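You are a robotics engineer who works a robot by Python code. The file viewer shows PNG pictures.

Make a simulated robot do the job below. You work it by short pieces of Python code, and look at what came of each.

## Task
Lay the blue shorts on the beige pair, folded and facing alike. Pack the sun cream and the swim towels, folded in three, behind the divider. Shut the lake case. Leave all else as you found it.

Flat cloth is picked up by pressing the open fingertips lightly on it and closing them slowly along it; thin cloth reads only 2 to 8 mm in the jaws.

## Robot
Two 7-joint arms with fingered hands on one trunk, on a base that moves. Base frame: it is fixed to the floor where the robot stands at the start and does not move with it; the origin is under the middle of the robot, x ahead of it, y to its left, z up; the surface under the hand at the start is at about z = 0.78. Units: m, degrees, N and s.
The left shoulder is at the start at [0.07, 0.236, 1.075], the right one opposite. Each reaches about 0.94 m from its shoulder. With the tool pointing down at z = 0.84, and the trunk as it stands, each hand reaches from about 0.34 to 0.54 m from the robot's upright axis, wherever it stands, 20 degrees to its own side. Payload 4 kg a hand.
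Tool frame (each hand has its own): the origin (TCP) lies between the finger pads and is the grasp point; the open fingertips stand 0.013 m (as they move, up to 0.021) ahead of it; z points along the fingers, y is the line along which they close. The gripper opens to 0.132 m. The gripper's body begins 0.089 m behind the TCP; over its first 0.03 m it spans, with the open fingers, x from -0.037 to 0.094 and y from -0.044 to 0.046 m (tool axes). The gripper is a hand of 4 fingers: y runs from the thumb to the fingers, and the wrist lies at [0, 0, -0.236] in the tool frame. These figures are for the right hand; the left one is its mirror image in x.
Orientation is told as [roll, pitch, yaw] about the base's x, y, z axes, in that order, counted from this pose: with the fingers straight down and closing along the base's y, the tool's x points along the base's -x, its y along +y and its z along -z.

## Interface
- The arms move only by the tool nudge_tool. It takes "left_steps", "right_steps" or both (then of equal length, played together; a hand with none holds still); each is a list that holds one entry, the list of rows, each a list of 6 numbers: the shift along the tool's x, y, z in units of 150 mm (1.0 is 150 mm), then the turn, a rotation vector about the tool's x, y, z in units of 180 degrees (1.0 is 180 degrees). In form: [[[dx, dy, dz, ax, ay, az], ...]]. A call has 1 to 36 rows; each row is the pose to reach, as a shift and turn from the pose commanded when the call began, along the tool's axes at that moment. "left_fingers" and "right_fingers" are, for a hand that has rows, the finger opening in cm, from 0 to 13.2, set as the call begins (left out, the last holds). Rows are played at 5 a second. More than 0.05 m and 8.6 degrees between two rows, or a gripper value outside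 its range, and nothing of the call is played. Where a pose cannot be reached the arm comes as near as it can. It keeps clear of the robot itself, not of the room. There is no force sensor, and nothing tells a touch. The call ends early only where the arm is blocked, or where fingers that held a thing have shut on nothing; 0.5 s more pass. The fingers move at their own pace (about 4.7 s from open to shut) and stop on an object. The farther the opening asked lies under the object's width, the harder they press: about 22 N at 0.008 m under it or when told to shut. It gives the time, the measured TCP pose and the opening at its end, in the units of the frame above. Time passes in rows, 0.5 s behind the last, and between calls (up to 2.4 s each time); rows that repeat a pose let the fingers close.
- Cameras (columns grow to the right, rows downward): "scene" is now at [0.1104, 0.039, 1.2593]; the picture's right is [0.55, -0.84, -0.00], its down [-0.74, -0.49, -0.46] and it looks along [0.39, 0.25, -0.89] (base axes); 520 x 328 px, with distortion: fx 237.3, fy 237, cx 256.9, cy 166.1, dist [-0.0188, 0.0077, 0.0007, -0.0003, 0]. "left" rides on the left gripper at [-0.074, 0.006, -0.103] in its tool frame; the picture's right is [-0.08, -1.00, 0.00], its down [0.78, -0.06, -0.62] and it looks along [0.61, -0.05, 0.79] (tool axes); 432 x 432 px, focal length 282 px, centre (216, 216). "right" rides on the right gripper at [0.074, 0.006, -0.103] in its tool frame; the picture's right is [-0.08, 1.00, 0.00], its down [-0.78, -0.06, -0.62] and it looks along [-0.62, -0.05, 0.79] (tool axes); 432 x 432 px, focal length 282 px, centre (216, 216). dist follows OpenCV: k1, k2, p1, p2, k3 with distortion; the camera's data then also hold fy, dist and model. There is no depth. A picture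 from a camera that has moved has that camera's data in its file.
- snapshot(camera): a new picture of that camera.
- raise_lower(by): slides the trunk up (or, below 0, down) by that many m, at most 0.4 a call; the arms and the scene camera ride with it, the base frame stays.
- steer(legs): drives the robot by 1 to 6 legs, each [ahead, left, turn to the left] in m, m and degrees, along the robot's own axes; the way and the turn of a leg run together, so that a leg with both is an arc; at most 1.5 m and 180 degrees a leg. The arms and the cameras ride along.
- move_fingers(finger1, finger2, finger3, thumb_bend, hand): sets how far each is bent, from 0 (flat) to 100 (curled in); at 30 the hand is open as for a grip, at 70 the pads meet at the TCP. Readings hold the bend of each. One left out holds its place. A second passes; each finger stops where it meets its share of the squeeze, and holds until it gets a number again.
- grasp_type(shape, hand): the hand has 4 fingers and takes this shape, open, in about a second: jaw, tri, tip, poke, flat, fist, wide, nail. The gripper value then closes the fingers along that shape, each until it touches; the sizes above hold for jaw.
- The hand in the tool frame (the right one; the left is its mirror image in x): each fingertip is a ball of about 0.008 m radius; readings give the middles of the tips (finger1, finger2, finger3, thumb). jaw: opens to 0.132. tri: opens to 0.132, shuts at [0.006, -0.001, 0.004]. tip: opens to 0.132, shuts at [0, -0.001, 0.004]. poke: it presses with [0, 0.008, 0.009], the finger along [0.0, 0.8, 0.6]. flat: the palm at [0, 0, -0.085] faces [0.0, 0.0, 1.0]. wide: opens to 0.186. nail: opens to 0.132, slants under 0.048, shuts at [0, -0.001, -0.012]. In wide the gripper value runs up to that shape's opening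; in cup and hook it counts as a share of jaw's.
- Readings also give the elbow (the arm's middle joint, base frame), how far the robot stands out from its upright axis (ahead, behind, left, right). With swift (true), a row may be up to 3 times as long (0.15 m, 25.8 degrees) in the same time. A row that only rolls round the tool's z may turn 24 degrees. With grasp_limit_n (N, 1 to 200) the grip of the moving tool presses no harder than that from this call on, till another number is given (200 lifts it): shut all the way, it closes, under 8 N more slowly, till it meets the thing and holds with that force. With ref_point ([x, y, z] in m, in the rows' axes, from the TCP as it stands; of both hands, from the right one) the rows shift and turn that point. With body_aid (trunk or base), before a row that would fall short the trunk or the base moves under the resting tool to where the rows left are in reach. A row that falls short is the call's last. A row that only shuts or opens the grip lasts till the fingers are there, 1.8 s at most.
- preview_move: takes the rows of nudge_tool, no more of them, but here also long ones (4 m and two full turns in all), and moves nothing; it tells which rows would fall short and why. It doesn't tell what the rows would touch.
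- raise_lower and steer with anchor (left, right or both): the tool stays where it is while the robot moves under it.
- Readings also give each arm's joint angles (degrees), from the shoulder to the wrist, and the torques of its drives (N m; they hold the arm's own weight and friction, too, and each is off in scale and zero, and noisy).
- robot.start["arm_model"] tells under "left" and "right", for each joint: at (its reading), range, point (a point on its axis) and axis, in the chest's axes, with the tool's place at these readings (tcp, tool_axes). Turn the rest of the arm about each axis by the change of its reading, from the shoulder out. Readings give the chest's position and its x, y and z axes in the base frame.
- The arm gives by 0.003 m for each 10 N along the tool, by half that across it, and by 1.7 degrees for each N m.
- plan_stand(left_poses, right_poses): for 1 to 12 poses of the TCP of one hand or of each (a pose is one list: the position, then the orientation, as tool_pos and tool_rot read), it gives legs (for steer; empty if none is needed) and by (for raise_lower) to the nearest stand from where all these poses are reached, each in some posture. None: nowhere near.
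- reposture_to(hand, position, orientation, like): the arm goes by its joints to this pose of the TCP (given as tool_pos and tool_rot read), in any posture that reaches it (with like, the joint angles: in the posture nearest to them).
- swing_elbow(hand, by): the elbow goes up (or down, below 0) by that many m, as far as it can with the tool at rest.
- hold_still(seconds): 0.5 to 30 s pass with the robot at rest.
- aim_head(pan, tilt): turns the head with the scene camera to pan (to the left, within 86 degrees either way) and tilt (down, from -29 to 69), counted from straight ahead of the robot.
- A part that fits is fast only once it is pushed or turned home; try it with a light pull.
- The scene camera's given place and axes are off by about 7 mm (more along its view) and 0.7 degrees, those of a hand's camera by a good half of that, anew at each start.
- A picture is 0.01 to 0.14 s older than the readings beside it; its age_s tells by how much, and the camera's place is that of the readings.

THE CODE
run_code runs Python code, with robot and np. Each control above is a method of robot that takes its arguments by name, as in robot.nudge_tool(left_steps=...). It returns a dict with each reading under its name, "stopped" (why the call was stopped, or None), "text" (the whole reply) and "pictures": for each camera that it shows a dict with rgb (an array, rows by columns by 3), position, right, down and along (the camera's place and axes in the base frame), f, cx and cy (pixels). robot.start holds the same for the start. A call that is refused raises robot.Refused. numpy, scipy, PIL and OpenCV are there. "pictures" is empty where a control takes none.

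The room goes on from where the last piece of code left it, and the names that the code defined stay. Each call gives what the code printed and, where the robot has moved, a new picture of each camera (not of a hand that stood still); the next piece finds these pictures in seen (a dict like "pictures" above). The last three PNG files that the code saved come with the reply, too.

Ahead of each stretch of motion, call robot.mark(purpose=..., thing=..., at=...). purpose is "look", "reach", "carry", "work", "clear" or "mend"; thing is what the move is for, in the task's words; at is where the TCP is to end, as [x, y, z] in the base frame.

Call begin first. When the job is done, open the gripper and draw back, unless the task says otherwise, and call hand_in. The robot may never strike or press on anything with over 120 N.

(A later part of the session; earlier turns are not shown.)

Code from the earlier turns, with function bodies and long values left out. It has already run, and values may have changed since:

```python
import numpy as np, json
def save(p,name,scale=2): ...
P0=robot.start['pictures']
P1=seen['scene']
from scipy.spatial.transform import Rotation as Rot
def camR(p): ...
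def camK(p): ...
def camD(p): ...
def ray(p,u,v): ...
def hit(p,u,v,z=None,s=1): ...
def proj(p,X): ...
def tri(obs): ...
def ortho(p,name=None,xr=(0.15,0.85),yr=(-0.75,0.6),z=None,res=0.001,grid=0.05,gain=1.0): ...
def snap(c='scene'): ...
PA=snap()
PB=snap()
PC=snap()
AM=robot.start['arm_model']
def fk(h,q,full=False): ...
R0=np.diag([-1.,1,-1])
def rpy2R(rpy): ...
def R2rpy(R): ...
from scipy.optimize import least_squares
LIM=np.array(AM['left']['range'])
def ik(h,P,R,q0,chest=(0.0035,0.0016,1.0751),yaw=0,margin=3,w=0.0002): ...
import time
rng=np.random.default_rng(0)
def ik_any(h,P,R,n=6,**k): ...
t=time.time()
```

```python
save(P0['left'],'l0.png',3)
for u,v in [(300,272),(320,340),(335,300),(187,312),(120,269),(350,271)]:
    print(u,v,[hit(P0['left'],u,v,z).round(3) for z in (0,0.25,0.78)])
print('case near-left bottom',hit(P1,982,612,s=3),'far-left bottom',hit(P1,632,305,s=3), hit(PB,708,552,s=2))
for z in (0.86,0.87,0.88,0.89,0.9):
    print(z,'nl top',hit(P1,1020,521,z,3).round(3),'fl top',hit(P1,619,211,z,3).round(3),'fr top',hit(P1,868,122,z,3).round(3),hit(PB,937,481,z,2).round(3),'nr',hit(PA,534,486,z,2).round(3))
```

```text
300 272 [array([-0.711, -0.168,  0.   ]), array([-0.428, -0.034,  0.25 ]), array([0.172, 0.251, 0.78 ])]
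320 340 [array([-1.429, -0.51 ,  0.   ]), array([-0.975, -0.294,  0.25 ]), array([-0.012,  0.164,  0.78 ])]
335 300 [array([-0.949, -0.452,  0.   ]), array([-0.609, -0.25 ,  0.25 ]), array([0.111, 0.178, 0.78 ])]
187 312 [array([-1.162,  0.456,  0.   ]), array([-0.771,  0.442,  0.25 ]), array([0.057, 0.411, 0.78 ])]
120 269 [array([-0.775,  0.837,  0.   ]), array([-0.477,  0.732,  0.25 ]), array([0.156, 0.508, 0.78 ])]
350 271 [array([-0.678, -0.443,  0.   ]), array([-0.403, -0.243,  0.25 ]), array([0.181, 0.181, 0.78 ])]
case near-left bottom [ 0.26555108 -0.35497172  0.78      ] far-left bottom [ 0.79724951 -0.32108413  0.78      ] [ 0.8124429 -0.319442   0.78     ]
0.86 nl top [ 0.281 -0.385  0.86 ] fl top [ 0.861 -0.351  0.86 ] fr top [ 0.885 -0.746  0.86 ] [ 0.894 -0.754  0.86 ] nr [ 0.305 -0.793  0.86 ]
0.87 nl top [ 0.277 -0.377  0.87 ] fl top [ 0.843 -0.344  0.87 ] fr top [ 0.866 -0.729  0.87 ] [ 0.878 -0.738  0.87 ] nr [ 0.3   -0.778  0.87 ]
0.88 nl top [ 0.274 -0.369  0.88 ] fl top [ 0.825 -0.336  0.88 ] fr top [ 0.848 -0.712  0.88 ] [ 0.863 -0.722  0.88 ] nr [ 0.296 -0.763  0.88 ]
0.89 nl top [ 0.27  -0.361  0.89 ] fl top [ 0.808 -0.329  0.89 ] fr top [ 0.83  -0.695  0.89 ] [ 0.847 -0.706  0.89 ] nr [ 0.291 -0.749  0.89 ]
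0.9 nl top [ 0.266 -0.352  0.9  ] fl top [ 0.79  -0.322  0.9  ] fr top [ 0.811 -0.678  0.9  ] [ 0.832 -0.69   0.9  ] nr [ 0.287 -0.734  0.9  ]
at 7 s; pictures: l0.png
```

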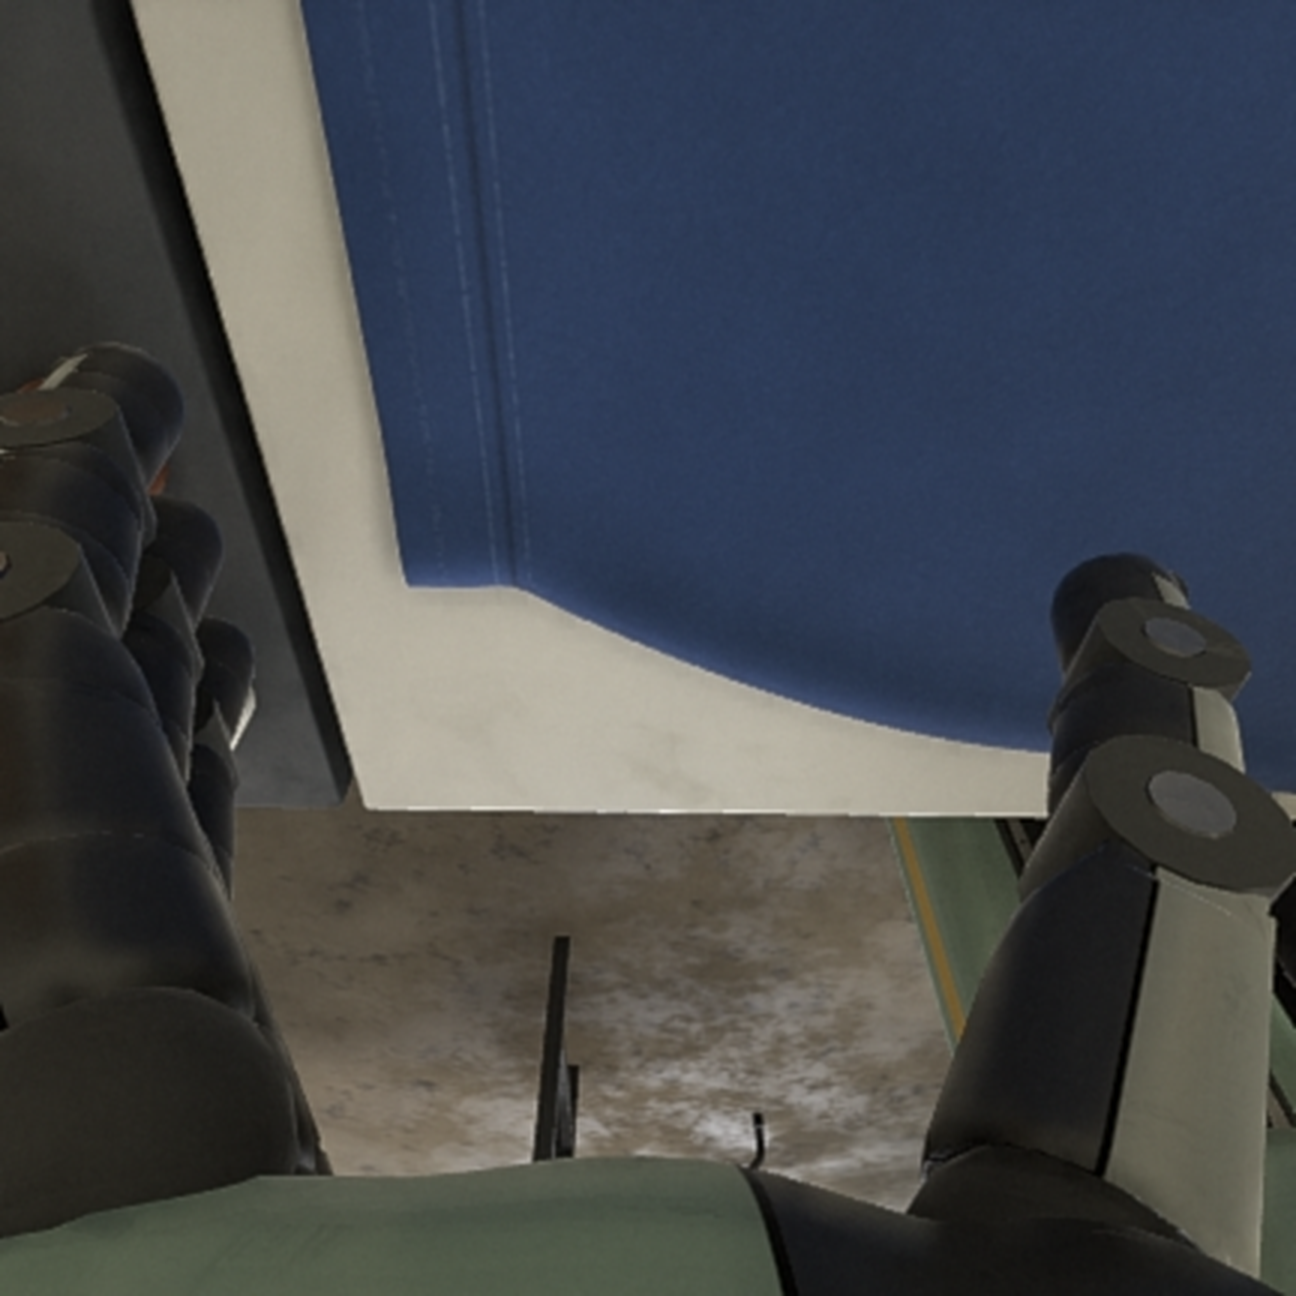

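```python
from scipy.spatial.transform import Slerp
ST={'last':None}; CMD={}
def upd(r,sync=()):
    ST['last']=r
    for h in sync: CMD[h]=(np.array(r[h+'_tool_pos'],float),rpy2R(r[h+'_tool_rot']))
def brief(r=None):
    r=r or ST['last']
    print('t',r['clock'],'stopped',r['stopped'],'base',r['robot x, y, heading'],'chest',r['chest position'])
    for h in ('left','right'):
        print(' ',h,r[h+'_tool_pos'],r[h+'_tool_rot'],'w',r[h+'_width'],'q',r[h+'_joint angles'],'elb',r[h+'_elbow'])
def toR(o): 
    o=np.array(o,float); return o if o.shape==(3,3) else rpy2R(o)
def dense(start,wps,n=30,rnd=0.3):
    ps=[start[0]]+[np.array(w[0],float) for w in wps]; Rs=[start[1]]
    for w in wps: Rs.append(Rs[-1] if w[1] is None else toR(w[1]))
    K=len(ps)-1; ps=np.array(ps); sl=Slerp(np.arange(K+1),Rot.from_matrix(Rs))
    u=np.linspace(0,K,K*n+1)
    P=np.stack([np.interp(u,np.arange(K+1),ps[:,i]) for i in range(3)],1)
    if rnd:
        for k in range(1,K):
            la=np.linalg.norm(ps[k]-ps[k-1]); lb=np.linalg.norm(ps[k+1]-ps[k])
            if min(la,lb)<1e-4: continue
            d=rnd*min(la,lb); fa=d/la; fb=d/lb
            A=ps[k]+(ps[k-1]-ps[k])*fa; B=ps[k]+(ps[k+1]-ps[k])*fb
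            m=(u>k-fa)&(u<k+fb); t=np.where(u[m]<k,(u[m]-(k-fa))/fa*.5,.5+(u[m]-k)/fb*.5)[:,None]
            P[m]=(1-t)**2*A+2*t*(1-t)*ps[k]+t*t*B
    return u,P,sl
def plan(left=None,right=None,v=0.04,w=7.5,rnd=0.35,ease=True,start=None,vend=None):
    W={h:x for h,x in (('left',left),('right',right)) if x}; D={}; cost=None
    for h,x in W.items():
        D[h]=dense((start or CMD)[h],x,rnd=rnd); u,P,sl=D[h]; Rr=sl(u)
        c=np.maximum(np.linalg.norm(np.diff(P,axis=0),axis=1)/v,np.degrees((Rr[:-1].inv()*Rr[1:]).magnitude())/w)
        cost=c if cost is None else np.maximum(cost,c)
    cost=cost+1e-6
    if ease:
        s=np.cumsum(cost)-cost/2; T=cost.sum()
        sp=np.minimum(1,np.minimum(np.sqrt(0.15+s*0.85),np.sqrt((0.12 if vend is None else vend)+(T-s)*0.7))); cost=cost/sp
    S=np.r_[0,np.cumsum(cost)]; N=max(1,int(np.ceil(S[-1]))); out={}
    for h in W:
        u,P,sl=D[h]; uu=np.clip(np.interp(np.linspace(0,S[-1],N+1)[1:],S,u),0,u[-1])
        out[h]=[(np.array([np.interp(a,u,P[:,i]) for i in range(3)]),sl(a).as_matrix()) for a in uu]
    return out
def rows(h,poses):
    p0,r0=CMD[h]
    return [[[float(a) for a in np.r_[r0.T@(p-p0)/0.15,Rot.from_matrix(r0.T@R).as_rotvec()/np.pi]] for p,R in poses]]
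def prev(pl):
    n=len(next(iter(pl.values()))); idx=np.unique(np.linspace(0,n-1,min(n,36)).round().astype(int))
    r=robot.preview_move(**{h+'_steps':rows(h,[p[i] for i in idx]) for h,p in pl.items()}); print(n,'rows;',r['text']); return r
def play(pl,lf=None,rf=None,quiet=False,**kw):
    n=len(next(iter(pl.values()))); i=0; nch=int(np.ceil(n/36)); ch=int(np.ceil(n/nch))
    while i<n:
        a={h+'_steps':rows(h,p[i:i+ch]) for h,p in pl.items()}
        if i==0 and lf is not None: a['left_fingers']=lf
        if i==0 and rf is not None: a['right_fingers']=rf
        r=robot.nudge_tool(**a,**kw); upd(r)
        bad=False
        for h,p in pl.items():
            CMD[h]=p[min(i+ch,n)-1]; e=np.linalg.norm(CMD[h][0]-np.array(r[h+'_tool_pos']))
            ea=np.degrees(Rot.from_matrix(CMD[h][1].T@rpy2R(r[h+'_tool_rot'])).magnitude())
            if e>0.012 or ea>4: bad=True; print('OFF',h,round(e,4),round(ea,1))
        if r['stopped'] or bad:
            print(r['text']); 
            if r['stopped']: upd(r,sync=list(pl))
            return r
        i+=ch
    if not quiet: brief(r)
    return r
def go(left=None,right=None,lf=None,rf=None,v=0.04,w=7.5,rnd=0.35,ease=True,quiet=False,**kw):
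    return play(plan(left,right,v,w,rnd,ease),lf,rf,quiet,**kw)
robot.mark(purpose='look',thing='beige pair of shorts',at=[0.5611,-0.0013,1.21])
r=robot.raise_lower(by=0.2); upd(r,('left','right')); brief(r)
pl=plan(right=[([0.42,-0.42,1.10],[0,0,-50])])
prev(pl)
pl=plan(right=[([0.40,-0.48,1.10],[0,15,0])])
prev(pl)
```

```text
t 9.7 stopped None base [-0.0016, 0.0009, 0.0] chest [0.0044, 0.0024, 1.2757]
  left [0.4024, 0.3896, 1.1447] [0.2, 0.5, 0.2] w 0.1318 q [-6.5, 131.3, 15.1, 122.6, -70.0, 36.7, -132.5] elb [0.127, 0.491, 1.5059]
  right [0.5618, -0.0007, 1.2074] [0.2, 0.2, -0.3] w 0.1319 q [137.2, -1.8, -125.0, 73.8, -70.4, 55.0, 70.5] elb [0.3189, -0.1989, 1.5177]
13 rows; right hand would fall short: row 13 (row 13: joint 3, 5 at its end (1 is at the shoulder); short by 0.017 m and 2.0 degrees; another posture of the arm reaches the last pose; with body_aid the robot looks for a place from which the rows are in reach)
right fingertips at the last pose, as now bent (base frame): [[0.461, -0.356, 1.095], [0.475, -0.374, 1.095], [0.49, -0.392, 1.095], [0.361, -0.47, 1.096]]
14 rows; right hand would fall short: row 11, 12, 13, 14 (row 11: joint 3, 5 at its end (1 is at the shoulder); short by 0.011 m and 0.0 degrees; another posture of the arm reaches the last pose; with body_aid the robot looks for a place from which the rows are in reach)
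right fingertips at the last pose, as now bent (base frame): [[0.375, -0.408, 1.101], [0.398, -0.408, 1.095], [0.42, -0.408, 1.089], [0.398, -0.557, 1.096]]
at 10 s; pictures: scene, right, left
```

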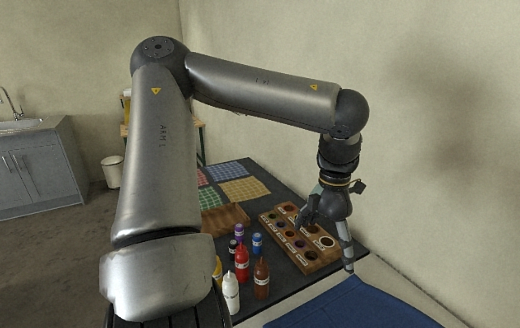

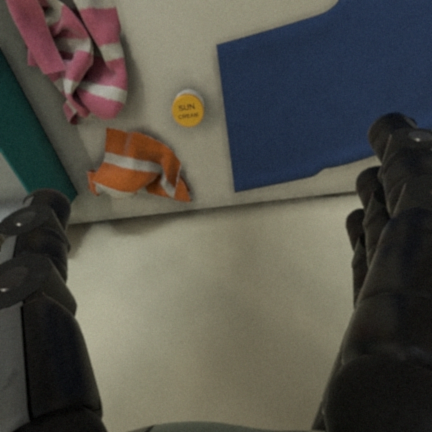

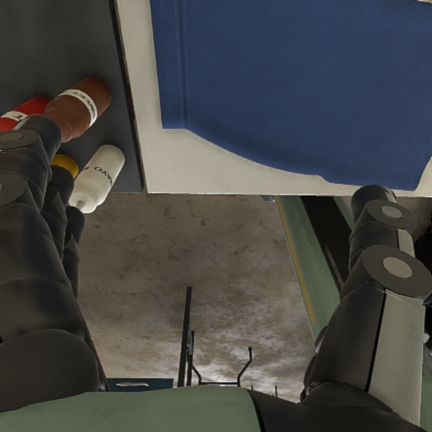

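```python
def chest(): return np.array(ST['last']['chest position'])
def hd(): return ST['last']['robot x, y, heading'][2]
def scan(h,P,rpy,ch=None,n=14):
    ch=chest() if ch is None else np.array(ch); res=[]
    for i in range(n):
        q0=rng.uniform(LIM[:,0],LIM[:,1])*0.7
        q,e,a=ik(h,P,toR(rpy),q0,chest=ch,yaw=hd())
        if e<0.002 and a<1:
            el=fk(h,q,True)[2][3]+ch; res.append((el[2],q.round(0),el.round(2),np.minimum(q-LIM[:,0],LIM[:,1]-q).min().round(0)))
    print(h,P,rpy)
    for x in sorted(res,key=lambda x:x[0]): print('   ',x[1:])
scan('right',[0.42,-0.45,1.05],[0,0,-60])
scan('right',[0.25,0.03,0.79],[0,0,-90])
scan('right',[0.80,0.03,0.79],[0,-25,0])
scan('left',[0.32,0.45,0.79],[0,0,-90])
```

```text
right [0.42, -0.45, 1.05] [0, 0, -60]
    (array([111., -16.,  97., 114.,  81.,  18., 142.]), array([ 0.39, -0.17,  1.39]), np.float64(3.0))
    (array([111., -16.,  97., 114.,  81.,  18., 142.]), array([ 0.39, -0.17,  1.39]), np.float64(3.0))
    (array([111., -16.,  97., 114.,  81.,  18., 142.]), array([ 0.39, -0.17,  1.39]), np.float64(3.0))
    (array([111., -16.,  97., 114.,  81.,  18., 142.]), array([ 0.39, -0.17,  1.39]), np.float64(3.0))
    (array([-24., 112.,  24., 114., -81.,  18.,  95.]), array([ 0.15, -0.55,  1.39]), np.float64(3.0))
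    (array([-20., 116.,  18., 115., -76.,  20.,  96.]), array([ 0.15, -0.54,  1.41]), np.float64(8.0))
right [0.25, 0.03, 0.79] [0, 0, -90]
    (array([ -10.,    4.,  -49.,  120.,  -13., -111.,   61.]), array([ 0.03, -0.24,  0.93]), np.float64(4.0))
    (array([ -14.,   -0.,  -42.,  120.,  -27., -112.,   67.]), array([ 0.01, -0.21,  0.93]), np.float64(3.0))
    (array([   6.,   13.,  -71.,  120.,   29., -112.,   44.]), array([ 0.12, -0.28,  0.93]), np.float64(3.0))
    (array([ -15.,   -1.,  -42.,  120.,  -29., -112.,   68.]), array([ 0.01, -0.21,  0.93]), np.float64(3.0))
    (array([   6.,   13.,  -71.,  120.,   29., -112.,   44.]), array([ 0.12, -0.28,  0.93]), np.float64(3.0))
right [0.8, 0.03, 0.79] [0, -25, 0]
left [0.32, 0.45, 0.79] [0, 0, -90]
    (array([  -7.,   -5.,   40.,  119.,    1., -111.,  -41.]), array([0.06, 0.23, 0.93]), np.float64(4.0))
    (array([ -10.,   -1.,   34.,  119.,   13., -111.,  -46.]), array([0.04, 0.25, 0.93]), np.float64(4.0))
    (array([  -1.,  -11.,   49.,  119.,  -18., -111.,  -33.]), array([0.09, 0.2 , 0.93]), np.float64(4.0))
    (array([ -11.,    2.,   31.,  119.,   20., -111.,  -49.]), array([0.03, 0.26, 0.93]), np.float64(4.0))
    (array([-17.,  72.,  -4., 114., -78., -24., 109.]), array([0.07, 0.57, 1.16]), np.float64(6.0))
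    (array([-14.,  78., -11., 115., -72., -21., 111.]), array([0.08, 0.57, 1.19]), np.float64(12.0))
    (array([  9.,  85., -40., 116., -64., -18., 114.]), array([0.1 , 0.58, 1.23]), np.float64(20.0))
    (array([ 34.,  86., -67., 116., -61., -17., 115.]), array([0.11, 0.58, 1.24]), np.float64(23.0))
at 10 s; pictures: none, as the robot has not moved
```

```python
def handcam(h,P,R):
    s=1 if h=='right' else -1
    pos=np.array([0.074*s,0.006,-0.103]); 
    ri=np.array([-0.08,s*1.0,0]); dn=np.array([-0.78*s,-0.06,-0.62]); al=np.array([-0.615*s,-0.05,0.787])
    return dict(position=np.array(P)+R@pos,right=R@ri,down=R@dn,along=R@al,f=282.2,cx=216,cy=216)
cor=[[0.28,-0.37,0.8],[0.56,-0.35,0.8],[0.58,-0.70,0.8],[0.30,-0.72,0.8]]
for P,o in [([0.45,-0.40,1.03],[0,0,-60]),([0.44,-0.45,1.05],[15,0,-80]),([0.40,-0.48,1.03],[0,10,0]),([0.42,-0.50,1.05],[0,20,0]),([0.5,-0.50,1.05],[-20,0,90]),([0.45,-0.50,1.08],[0,-20,150]),([0.45,-0.42,1.06],[5,-10,-80])]:
    print(P,o,proj(handcam('right',P,toR(o)),cor).round().tolist())
    prev(plan(right=[(P,o)]))
```

```text
[0.45, -0.4, 1.03] [0, 0, -60] [[54.0, -44.0], [327.0, 82.0], [210.0, 275.0], [43.0, 233.0]]
13 rows; every row is in reach
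right fingertips at the last pose, as now bent (base frame): [[0.502, -0.344, 1.025], [0.513, -0.364, 1.025], [0.525, -0.384, 1.025], [0.384, -0.439, 1.026]]
[0.44, -0.45, 1.05] [15, 0, -80] [[-42.0, -31.0], [274.0, -17.0], [243.0, 238.0], [72.0, 265.0]]
14 rows; right hand would fall short: row 14 (row 14: joint 3, 5 at its end (1 is at the shoulder); short by 0.012 m and 2.0 degrees; another posture of the arm reaches the last pose; with body_aid the robot looks for a place from which the rows are in reach)
right fingertips at the last pose, as now bent (base frame): [[0.507, -0.416, 1.065], [0.511, -0.439, 1.065], [0.515, -0.461, 1.065], [0.369, -0.464, 1.026]]
[0.4, -0.48, 1.03] [0, 10, 0] [[325.0, -23.0], [319.0, 228.0], [81.0, 253.0], [-18.0, 36.0]]
15 rows; right hand would fall short: row 14, 15 (row 14: joint 3, 5 at its end (1 is at the shoulder); short by 0.034 m and 1.0 degrees; another posture of the arm reaches the last pose; with body_aid the robot looks for a place from which the rows are in reach)
right fingertips at the last pose, as now bent (base frame): [[0.375, -0.407, 1.029], [0.398, -0.407, 1.025], [0.421, -0.407, 1.021], [0.398, -0.556, 1.026]]
[0.42, -0.5, 1.05] [0, 20, 0] [[329.0, 14.0], [334.0, 243.0], [95.0, 268.0], [31.0, 62.0]]
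15 rows; right hand would fall short: row 12, 13, 14, 15 (row 12: joint 3, 5 at its end (1 is at the shoulder); short by 0.014 m and 1.0 degrees; another posture of the arm reaches the last pose; with body_aid the robot looks for a place from which the rows are in reach)
right fingertips at the last pose, as now bent (base frame): [[0.396, -0.428, 1.053], [0.417, -0.427, 1.045], [0.439, -0.427, 1.038], [0.418, -0.576, 1.046]]
[0.5, -0.5, 1.05] [-20, 0, 90] [[485.0, 197.0], [244.0, 183.0], [208.0, -221.0], [-10000.0, -10000.0]]
15 rows; every row is in reach
right fingertips at the last pose, as now bent (base frame): [[0.431, -0.524, 1.02], [0.431, -0.501, 1.02], [0.431, -0.478, 1.02], [0.571, -0.501, 1.072]]
[0.45, -0.5, 1.08] [0, -20, 150] [[204.0, 135.0], [11.0, -41.0], [-10000.0, -10000.0], [479.0, -36.0]]
21 rows; right hand would fall short: row 17, 18, 19, 20, 21 (row 17: joint 3, 5 at its end (1 is at the shoulder); short by 0.009 m and 3.0 degrees; another posture of the arm reaches the last pose; with body_aid the robot looks for a place from which the rows are in reach)
right fingertips at the last pose, as now bent (base frame): [[0.429, -0.576, 1.067], [0.411, -0.565, 1.075], [0.392, -0.554, 1.083], [0.485, -0.436, 1.076]]
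[0.45, -0.42, 1.06] [5, -10, -80] [[-7.0, -57.0], [312.0, -43.0], [255.0, 211.0], [98.0, 218.0]]
13 rows; every row is in reach
right fingertips at the last pose, as now bent (base frame): [[0.518, -0.386, 1.058], [0.522, -0.408, 1.062], [0.526, -0.431, 1.066], [0.376, -0.436, 1.049]]
at 10 s; pictures: scene
```

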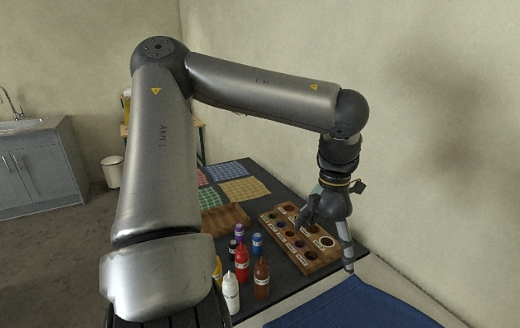

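```python
def family(h,P,o,seeds=None,ch=None):
    ch=chest() if ch is None else np.array(ch)
    seeds=seeds or [[a,b,c,100,-60,0,j7] for (a,b,c) in [(130,10,-120),(120,35,-110),(110,55,-105),(90,70,-85),(50,80,-50),(0,100,0),(30,50,-50),(10,20,-30)] for j7 in (-90,90)]
    got=[]
    for s in seeds:
        q,e,a=ik(h,P,toR(o),s,chest=ch,yaw=hd(),w=0.0005)
        if e<0.003 and a<1.5 and not any(np.abs(q-g).max()<4 for g in got):
            got.append(q); print('  ',q.round(0),(fk(h,q,True)[2][3]+ch).round(2),'margin',np.minimum(q-LIM[:,0],LIM[:,1]-q).min().round(0))
    return got
family('right',[0.42,-0.50,1.05],[0,20,0]); print()
family('right',[0.40,-0.48,1.03],[0,12,0]); print()
family('right',[0.25,0.03,0.79],[0,0,0]); print()
family('right',[0.55,0.03,0.79],[0,0,0]); print()
family('left',[0.32,0.45,0.79],[0,0,0]);
```

```text
[-37. 139.   6.  92. -69.  46.  22.] [ 0.25 -0.46  1.47] margin 8.0
   [-36. 144.  -0.  94. -60.  49.  26.] [ 0.26 -0.44  1.49] margin 3.0
   [-38. 136.  12.  91. -76.  43.  19.] [ 0.25 -0.47  1.46] margin 8.0
   [-40. 133.  17.  90. -81.  40.  17.] [ 0.25 -0.48  1.44] margin 3.0

   [-26. 130.   5. 107. -65.  33.  31.] [ 0.2  -0.5   1.47] margin 17.0
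   [-25. 140.  -6. 109. -49.  38.  37.] [ 0.21 -0.46  1.5 ] margin 7.0
   [-27. 127.   9. 106. -70.  31.  30.] [ 0.2  -0.51  1.45] margin 14.0
   [-25. 137.  -2. 108. -55.  37.  35.] [ 0.21 -0.47  1.49] margin 10.0
   [-31. 121.  19. 105. -79.  27.  27.] [ 0.19 -0.53  1.42] margin 5.0
   [-29. 124.  13. 105. -74.  29.  29.] [ 0.19 -0.52  1.44] margin 10.0

   [  78.   -3. -116.  116.  -72.  -22.  119.] [ 0.41 -0.19  1.19] margin 12.0
   [  91.  -11. -127.  118.  -56.  -16.  124.] [ 0.41 -0.14  1.26] margin 12.0
   [  73.   -1. -112.  116.  -78.  -24.  117.] [ 0.4  -0.2   1.16] margin 6.0
   [  84.   -6. -122.  117.  -65.  -19.  121.] [ 0.41 -0.17  1.22] margin 17.0
   [ -11.    3.  -47.  120.  -17. -111.  -27.] [ 0.02 -0.23  0.93] margin 4.0
   [ -15.   -2.  -41.  120.  -31. -112.  -21.] [ 0.   -0.2   0.94] margin 3.0
   [  -9.    6.  -51.  120.   -8. -111.  -31.] [ 0.04 -0.24  0.93] margin 4.0
   [ -13.    2.  -45.  120.  -22. -111.  -25.] [ 0.02 -0.22  0.93] margin 4.0

   [ 75.  -1. -99.  58. -75.  -8.  59.] [ 0.4  -0.2   1.18] margin 9.0
   [  91.   -7. -131.   67.  -51.   16.   80.] [ 0.41 -0.17  1.26] margin 16.0
   [ 72.  -1. -94.  57. -77. -13.  57.] [ 0.4  -0.2   1.17] margin 7.0
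   [  88.   -5. -125.   66.  -57.   12.   75.] [ 0.41 -0.18  1.25] margin 18.0
   [  85.   -4. -120.   64.  -61.    8.   72.] [ 0.41 -0.18  1.23] margin 19.0
   [ 69.  -1. -86.  55. -81. -20.  54.] [ 0.4  -0.2   1.15] margin 3.0
   [  80.   -2. -109.   61.  -69.    0.   65.] [ 0.41 -0.19  1.21] margin 15.0
   [  25.  -14.  -20.   73.  -19. -102.  -47.] [ 0.24 -0.14  0.99] margin 9.0

   [ 106.   84. -144.  117.  -55.  -14. -153.] [0.13 0.58 1.27] margin 3.0
   [  99.   85. -136.  116.  -56.  -15. -153.] [0.13 0.58 1.26] margin 11.0
   [  91.   86. -127.  116.  -57.  -15. -154.] [0.12 0.58 1.26] margin 18.0
   [  70.   86. -106.  116.  -58.  -16. -154.] [0.12 0.58 1.25] margin 18.0
   [  34.   86.  -67.  116.  -61.  -17. -155.] [0.11 0.58 1.24] margin 17.0
   [  -7.   82.  -21.  115.  -67.  -19. -157.] [0.09 0.58 1.21] margin 15.0
   [  24.   86.  -57.  116.  -62.  -17. -156.] [0.11 0.58 1.24] margin 16.0
   [   3.   84.  -33.  116.  -65.  -18. -157.] [0.1  0.58 1.22] margin 15.0
at 10 s; pictures: none, as the robot has not moved
```

```python
r=robot.raise_lower(by=0.07); upd(r,('left','right')); brief(r)
for P,o in [([0.45,-0.42,1.05],[0,5,-55]),([0.44,-0.45,1.05],[15,0,-80]),([0.40,-0.48,1.03],[0,10,0]),([0.42,-0.50,1.05],[0,20,0]),([0.43,-0.46,1.05],[0,12,-25])]:
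    print(P,o,proj(handcam('right',P,toR(o)),cor).round().tolist())
    prev(plan(right=[(P,o)]))
```

```text
t 11.2 stopped None base [-0.0016, 0.0009, 0.0] chest [0.0043, 0.0022, 1.345]
  left [0.4019, 0.3903, 1.2142] [0.2, 0.5, 0.2] w 0.1318 q [-6.4, 131.2, 15.1, 122.7, -70.1, 36.7, -132.6] elb [0.1259, 0.4921, 1.5749]
  right [0.5617, -0.0008, 1.2776] [0.2, 0.2, -0.3] w 0.1319 q [137.5, -1.9, -125.3, 73.9, -70.0, 55.3, 70.7] elb [0.3171, -0.199, 1.588]
[0.45, -0.42, 1.05] [0, 5, -55] [[89.0, -50.0], [328.0, 92.0], [200.0, 279.0], [35.0, 221.0]]
14 rows; every row is in reach
right fingertips at the last pose, as now bent (base frame): [[0.497, -0.36, 1.047], [0.51, -0.378, 1.045], [0.523, -0.397, 1.043], [0.388, -0.464, 1.046]]
[0.44, -0.45, 1.05] [15, 0, -80] [[-42.0, -31.0], [274.0, -17.0], [243.0, 238.0], [72.0, 265.0]]
14 rows; every row is in reach
right fingertips at the last pose, as now bent (base frame): [[0.507, -0.416, 1.064], [0.511, -0.439, 1.064], [0.515, -0.461, 1.064], [0.369, -0.464, 1.026]]
[0.4, -0.48, 1.03] [0, 10, 0] [[325.0, -23.0], [319.0, 228.0], [81.0, 253.0], [-18.0, 36.0]]
16 rows; every row is in reach
right fingertips at the last pose, as now bent (base frame): [[0.376, -0.407, 1.029], [0.399, -0.407, 1.025], [0.421, -0.407, 1.021], [0.399, -0.556, 1.025]]
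[0.42, -0.5, 1.05] [0, 20, 0] [[329.0, 14.0], [334.0, 243.0], [95.0, 268.0], [31.0, 62.0]]
16 rows; right hand would fall short: row 16 (row 16: joint 3, 5 at its end (1 is at the shoulder); short by 0.018 m and 1.0 degrees; another posture of the arm reaches the last pose; with body_aid the robot looks for a place from which the rows are in reach)
right fingertips at the last pose, as now bent (base frame): [[0.396, -0.427, 1.053], [0.418, -0.427, 1.045], [0.439, -0.427, 1.037], [0.418, -0.576, 1.046]]
[0.43, -0.46, 1.05] [0, 12, -25] [[225.0, -65.0], [340.0, 169.0], [136.0, 279.0], [-8.0, 133.0]]
15 rows; every row is in reach
right fingertips at the last pose, as now bent (base frame): [[0.439, -0.384, 1.05], [0.46, -0.394, 1.045], [0.48, -0.403, 1.04], [0.397, -0.529, 1.046]]
at 11 s; pictures: scene, right, left
```

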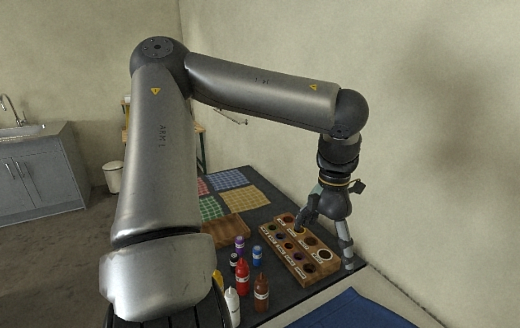

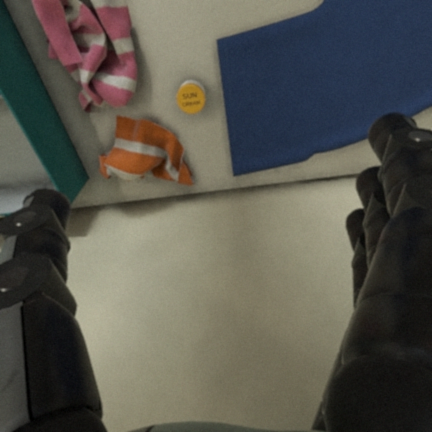

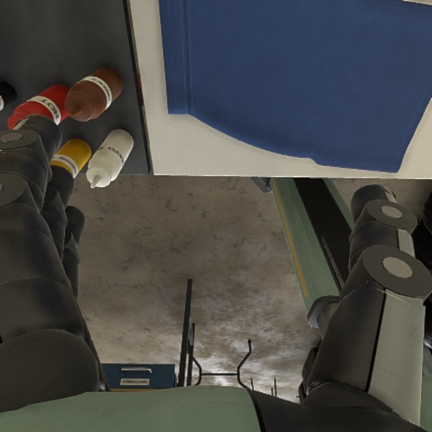

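```python
PL2=seen['left']; PR2=seen['right']
robot.mark(purpose='look',thing='beige pair of shorts',at=[0.40,-0.485,1.04])
pl=plan(right=[([0.40,-0.485,1.04],[0,14,0])]); prev(pl)
r=play(pl)
robot.aim_head(pan=-10,tilt=62)
PR3=snap('right'); PS3=snap()
save(PR3,'a.png',3); ortho(PR3,'b.png',xr=(0.2,0.9),yr=(-0.85,-0.25),z=0.795,res=0.0007,gain=1.3); save(PS3,'c.png',3)
```

```text
16 rows; every row is in reach
right fingertips at the last pose, as now bent (base frame): [[0.376, -0.412, 1.04], [0.398, -0.412, 1.035], [0.421, -0.412, 1.029], [0.398, -0.561, 1.035]]
t 15.5 stopped None base [-0.0016, 0.0009, 0.0] chest [0.0034, -0.0006, 1.3462]
  left [0.4015, 0.3878, 1.2158] [0.3, 0.5, 0.2] w 0.1318 q [-6.5, 131.2, 15.1, 122.6, -70.1, 36.7, -132.7] elb [0.127, 0.4911, 1.576]
  right [0.4001, -0.486, 1.0397] [0.3, 13.8, -0.1] w 0.1319 q [131.9, 66.1, -146.6, 100.6, -82.7, 18.8, 25.4] elb [0.204, -0.5461, 1.4313]
at 17 s; pictures: scene, right, a.png, b.png, c.png
```

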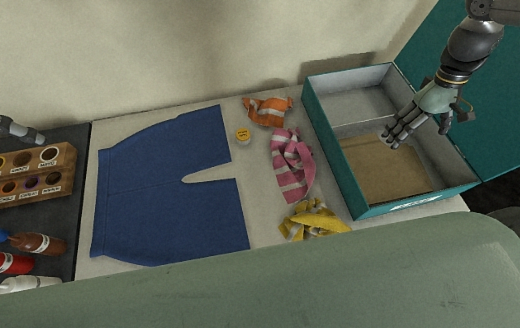

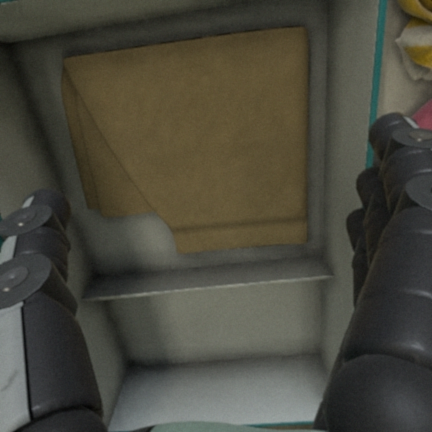

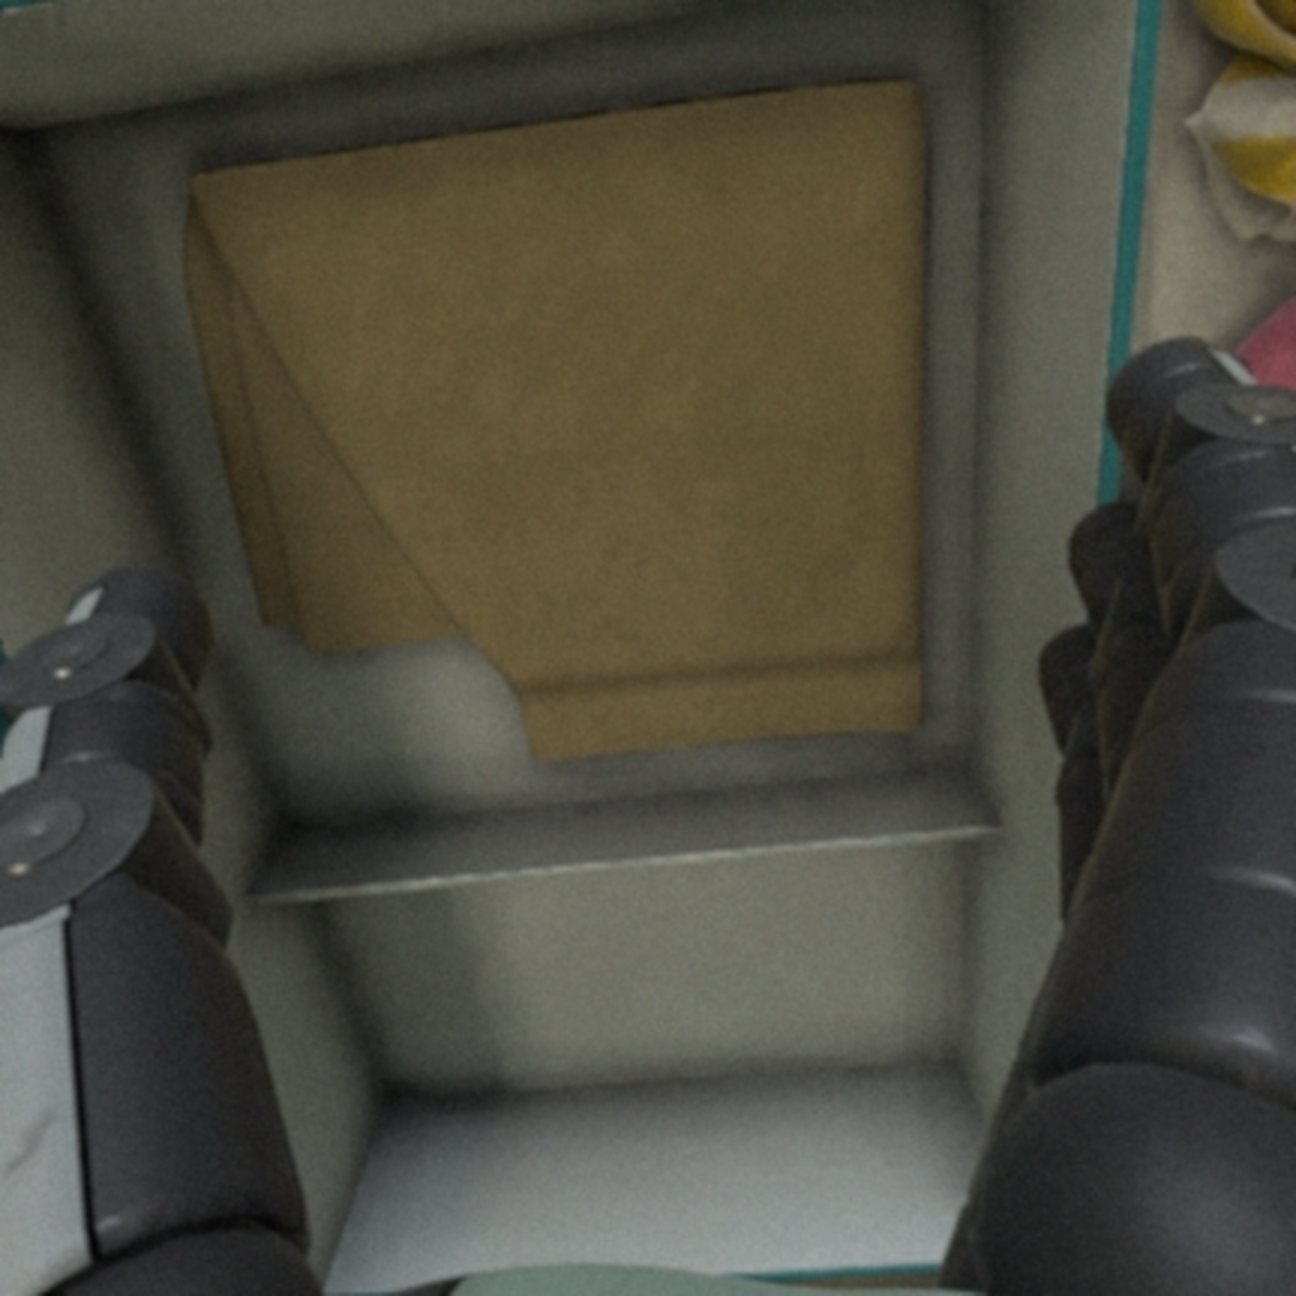

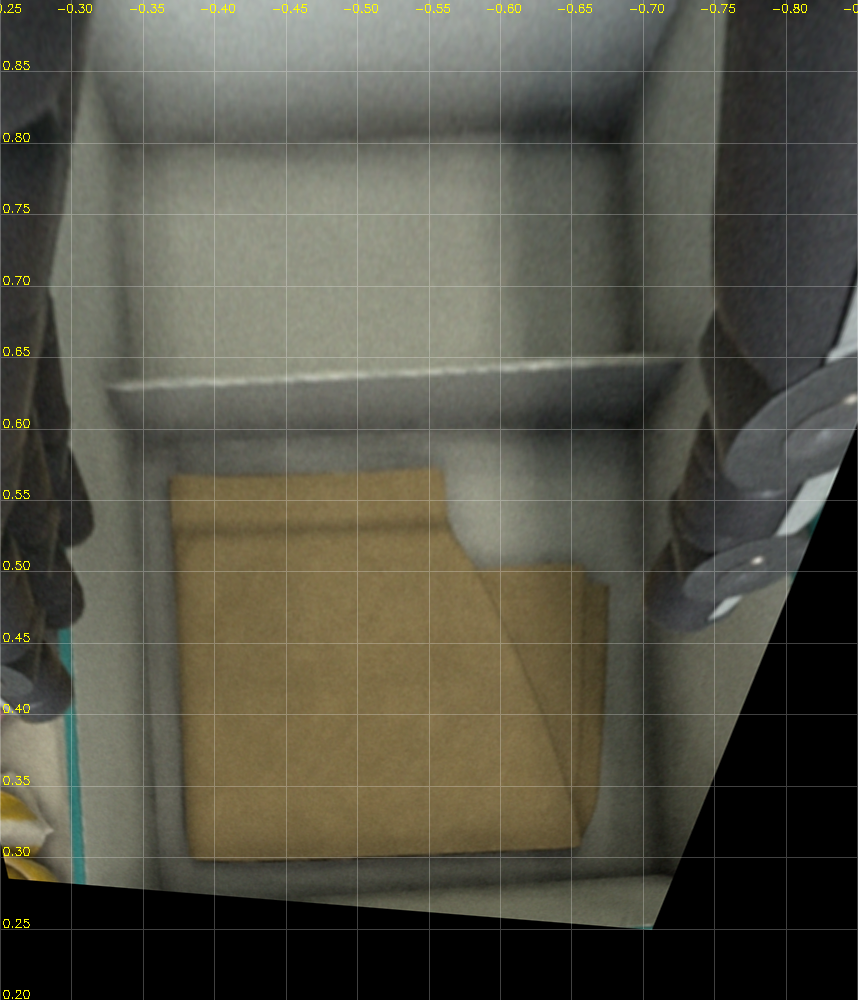

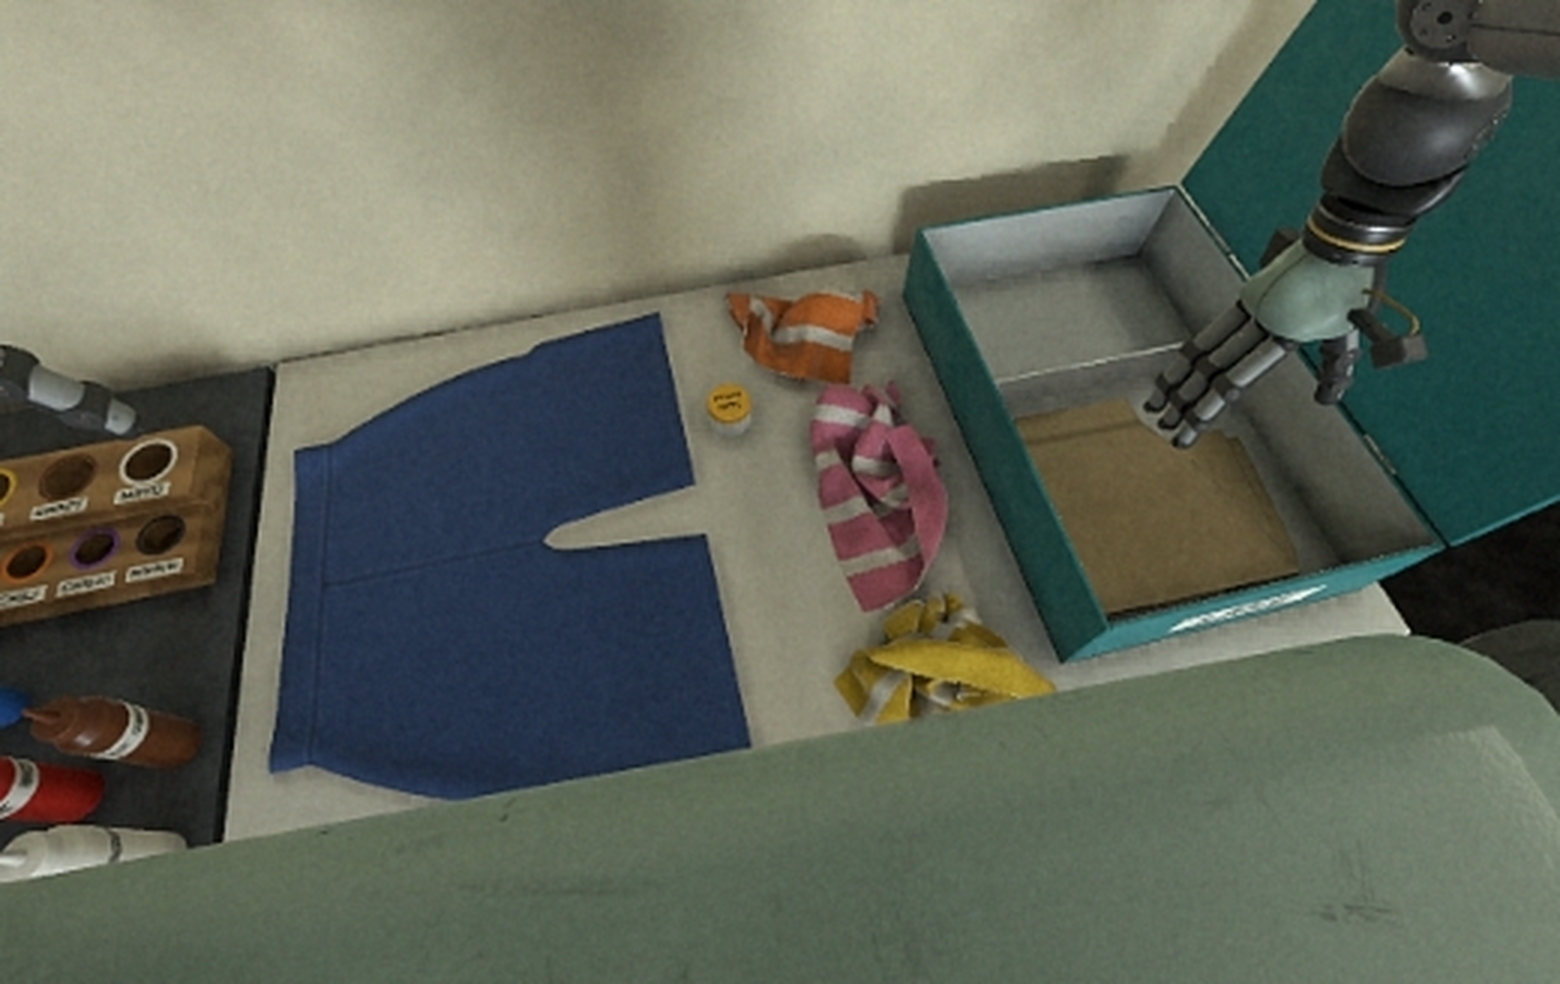

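```python
save(PL2,'a.png',3)
for nm,(u,v) in dict(nl=(915,80),nr=(193,178),wl=(921,727),wr=(535,762),hem1=(315,652),hem2=(265,622)).items(): print(nm,hit(PR3,u,v,0.797,3).round(3))
print('wl',tri([(PR3,535,762,3),(PS3,1130,400,3)]))
print('div left top',tri([(PR3,1000,828,3),(PS3,1001,381,3)]))
print('hem2',tri([(PR3,265,622,3),(PS3,1243,440,3)]))
for nm,(u,v) in dict(waistfar=(294,451),waistnear=(271,771),hemfar=(660,313),hemfarin=(695,484),hemnearin=(707,534),crotch=(544,543),wmid=(285,590),notch=(533,350),tblFL=(277,364),tblbackR=(905,254)).items(): print(nm,hit(PS3,u,v,0.783,3).round(3))
print('hem near',hit(PL2,400,169,0.783),'waist near',hit(PL2,168,113,0.783))
for u,v in [(272,180),(310,290),(295,180),(322,180),(340,270),(350,180)]:
    o,d=ray(PL2,u,v); print(u,v,[ (o+d*(y-o[1])/d[1]).round(3) for y in (0.1,0.05,0)])
print(tri([(PS3,660,313,3),(PR2,232,175,1),(P0['right'],724,777,3)]),tri([(PS3,695,484,3),(PR2,218,39,1),(P0['right'],652,215,3)]))
print(tri([(PS3,271,771,3),(PL2,168,113,1),(P0['left'],135,195,1)]))
```

```text
nl [ 0.299 -0.386  0.797]
nr [ 0.309 -0.653  0.797]
wl [ 0.565 -0.369  0.797]
wr [ 0.572 -0.559  0.797]
hem1 [ 0.505 -0.654  0.797]
hem2 [ 0.488 -0.674  0.797]
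wl (array([ 0.57423766, -0.56039694,  0.78726355]), [0.0032399263732720814, 0.003239926373272194])
div left top (array([ 0.56811443, -0.35874971,  0.87490142]), [5.626610671758892e-05, 5.6266106717551e-05])
hem2 (array([ 0.49666335, -0.68708701,  0.77264424]), [0.0007834558106741715, 0.0007834558106741531])
waistfar [0.681 0.49  0.783]
waistnear [0.296 0.462 0.783]
hemfar [0.825 0.02  0.783]
hemfarin [0.547 0.006 0.783]
hemnearin [0.479 0.    0.783]
crotch [0.5   0.187 0.783]
wmid [0.493 0.475 0.783]
notch [0.79  0.194 0.783]
tblFL [0.827 0.532 0.783]
tblbackR [ 0.876 -0.344  0.783]
hem near [ 0.21427717 -0.01546291  0.783     ] waist near [0.2915783  0.47383045 0.783     ]
272 180 [array([-0.156,  0.1  ,  0.235]), array([-0.263,  0.05 ,  0.052]), array([-0.37,  0.  , -0.13])]
310 290 [array([-0.119,  0.1  ,  0.853]), array([-0.219,  0.05 ,  0.775]), array([-0.32 ,  0.   ,  0.697])]
295 180 [array([0.012, 0.1  , 0.512]), array([-0.066,  0.05 ,  0.376]), array([-0.145,  0.   ,  0.239])]
322 180 [array([0.125, 0.1  , 0.697]), array([0.066, 0.05 , 0.593]), array([ 0.006, -0.   ,  0.488])]
340 270 [array([0.04 , 0.1  , 0.921]), array([-0.033,  0.05 ,  0.854]), array([-0.107,  0.   ,  0.787])]
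350 180 [array([0.198, 0.1  , 0.817]), array([0.151, 0.05 , 0.732]), array([0.104, 0.   , 0.648])]
(array([0.82697628, 0.01932374, 0.78769115]), [0.004748682980409859, 0.0012761319111000296, 0.003782387669250201]) (array([0.55043367, 0.00494559, 0.77781714]), [0.0007657168677508156, 0.001717480716508263, 0.0024796924154373806])
(array([0.29344237, 0.46980914, 0.78439457]), [0.007898470285509383, 0.003942823913257153, 0.0042295883267698415])
at 17 s; pictures: a.png
```

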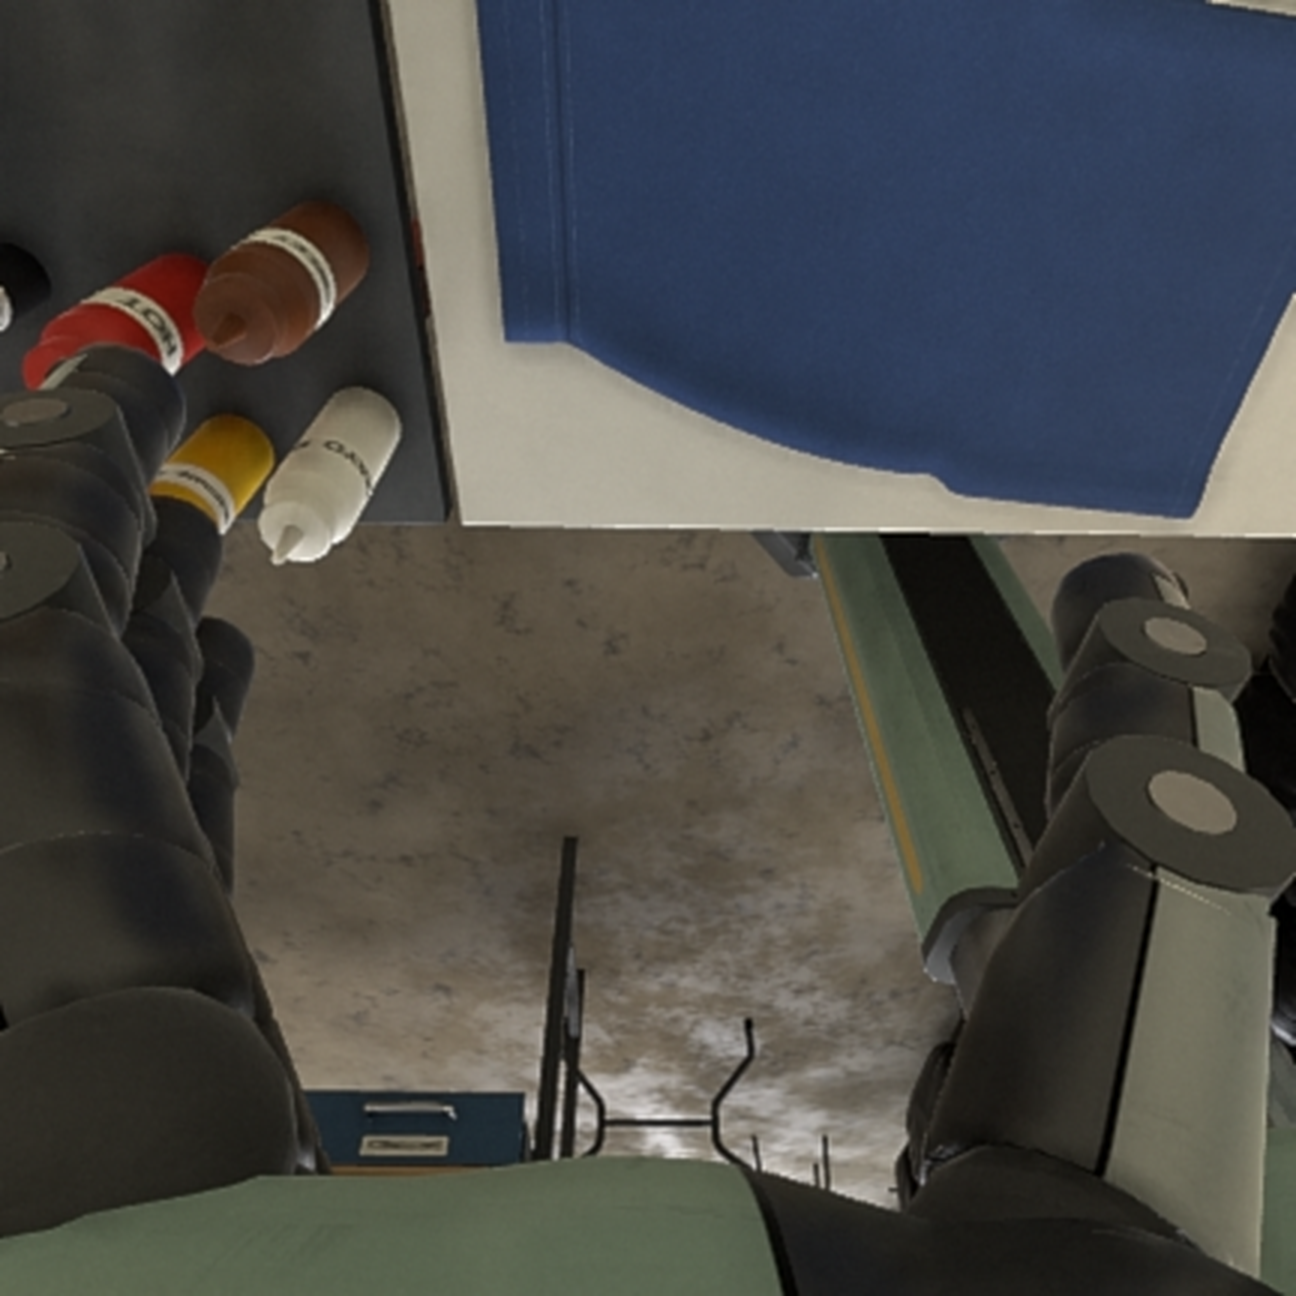

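```python
print('mayo tip',tri([(PL2,279,560,3),(P0['scene'],202,200,3),(PC,451,430,2)]))
print('bbq tip',tri([(PL2,212,340,3),(P0['scene'],332,114,3),(PC,524,409,2),(PS3,22,713,3)]))
print('mayo base',hit(PL2,358,428,0.78,3),'bbq base',hit(PL2,327,243,0.78,3),hit(PS3,165,735,0.78,3))
print('rack',hit(PS3,215,585,0.80,3),hit(PS3,232,455,0.83,3))
for base in [(0.10,0.12),(0.14,0.12)]:
  for cz in (1.27,1.345):
    ch=(base[0]+.004,base[1],cz); print('base',base,cz)
    for h,P,o,s in [('right',[0.81,0.05,0.80],[0,0,90],[80,0,-110,50,-60,0,-20]),('left',[0.67,0.45,0.80],[0,0,90],[60,40,-90,70,-60,0,-20])]:
        q,e,a=ik(h,P,toR(o),s,chest=ch); print('  ',h,q.round(0),round(e,3),round(a,1))
```

```text
mayo tip (array([0.22886378, 0.56692207, 0.94620819]), [0.0035536939188747724, 0.007100958057225822, 0.004294006100869306])
bbq tip (array([0.33940467, 0.57610999, 0.93915762]), [0.005441746594598798, 0.007179415698604639, 0.0062284482394682735, 0.004559325256024843])
mayo base [0.22338155 0.57420427 0.78      ] bbq base [0.33854126 0.57726269 0.78      ] [0.35189592 0.57684055 0.78      ]
rack [0.50377545 0.54144516 0.8       ] [0.65315043 0.52944786 0.83      ]
base (0.1, 0.12) 1.27
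   right [  80.  -13. -144.   19.  -52.   41.  -37.] 0.008 3.4
   left [ 77.  44. -99.  76. -71.  -4. -58.] 0.0 0.0
base (0.1, 0.12) 1.345
   right [  72.  -12. -144.   16.  -44.   35.  -35.] 0.018 6.6
   left [  72.   39. -104.   66.  -61.   -3.  -61.] 0.0 0.0
base (0.14, 0.12) 1.27
   right [  84.   -8. -134.   31.  -58.   32.  -39.] 0.0 0.0
   left [ 75.  50. -96.  86. -72.  -8. -54.] 0.0 0.0
base (0.14, 0.12) 1.345
   right [  72.  -13. -144.   17.  -49.   37.  -36.] 0.005 1.8
   left [  70.   45. -102.   78.  -62.   -8.  -58.] 0.0 0.0
at 17 s; pictures: none, as the robot has not moved
```

```python
pl=plan(left=[([0.46,0.31,0.95],[0,0,92])],right=[([0.54,-0.11,0.95],[0,0,90])],v=0.045,w=8)
prev(pl)
def simpath(h,poses,q,ch=None,yaw=None,pr=True):
    ch=chest() if ch is None else np.array(ch); yaw=hd() if yaw is None else yaw; out=[]
    for P,R in poses:
        q,e,a=ik(h,P,R,q,chest=ch,yaw=yaw,w=0.001,margin=2); out.append((q,e,a))
    if pr:
        for i in sorted(set(np.linspace(0,len(out)-1,5).astype(int))): q,e,a=out[i]; print('   ',h,i,q.round(0),round(e,3),round(a,1))
    return out
for h in pl: simpath(h,pl[h],ST['last'][h+'_joint angles'])
```

```text
13 rows; every row is in reach
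left fingertips at the last pose, as now bent (base frame): [[0.384, 0.329, 0.947], [0.385, 0.306, 0.947], [0.386, 0.283, 0.947], [0.535, 0.311, 0.948]]
right fingertips at the last pose, as now bent (base frame): [[0.466, -0.134, 0.946], [0.466, -0.111, 0.946], [0.466, -0.088, 0.946], [0.615, -0.111, 0.947]]
    left 0 [ -10.  130.   15.  122.  -69.   34. -127.] 0.0 0.0
    left 3 [-22. 129.  19. 124. -63.  25. -99.] 0.0 0.0
    left 6 [-36. 130.  23. 122. -57.  17. -72.] 0.0 0.0
    left 9 [-50. 133.  27. 119. -51.   9. -47.] 0.0 0.0
    left 12 [-61. 136.  31. 114. -48.   5. -28.] 0.0 0.0
    right 0 [ 129.   63. -145.  102.  -80.   19.   25.] 0.0 0.0
    right 3 [ 121.   52. -139.  108.  -71.   17.   21.] 0.0 0.0
    right 6 [ 115.   39. -135.  107.  -63.   14.   13.] 0.0 0.0
    right 9 [ 109.   26. -132.  101.  -57.   13.   -0.] 0.0 0.0
    right 12 [ 106.   15. -131.   94.  -52.   14.  -13.] 0.0 0.0
at 17 s; pictures: scene
```

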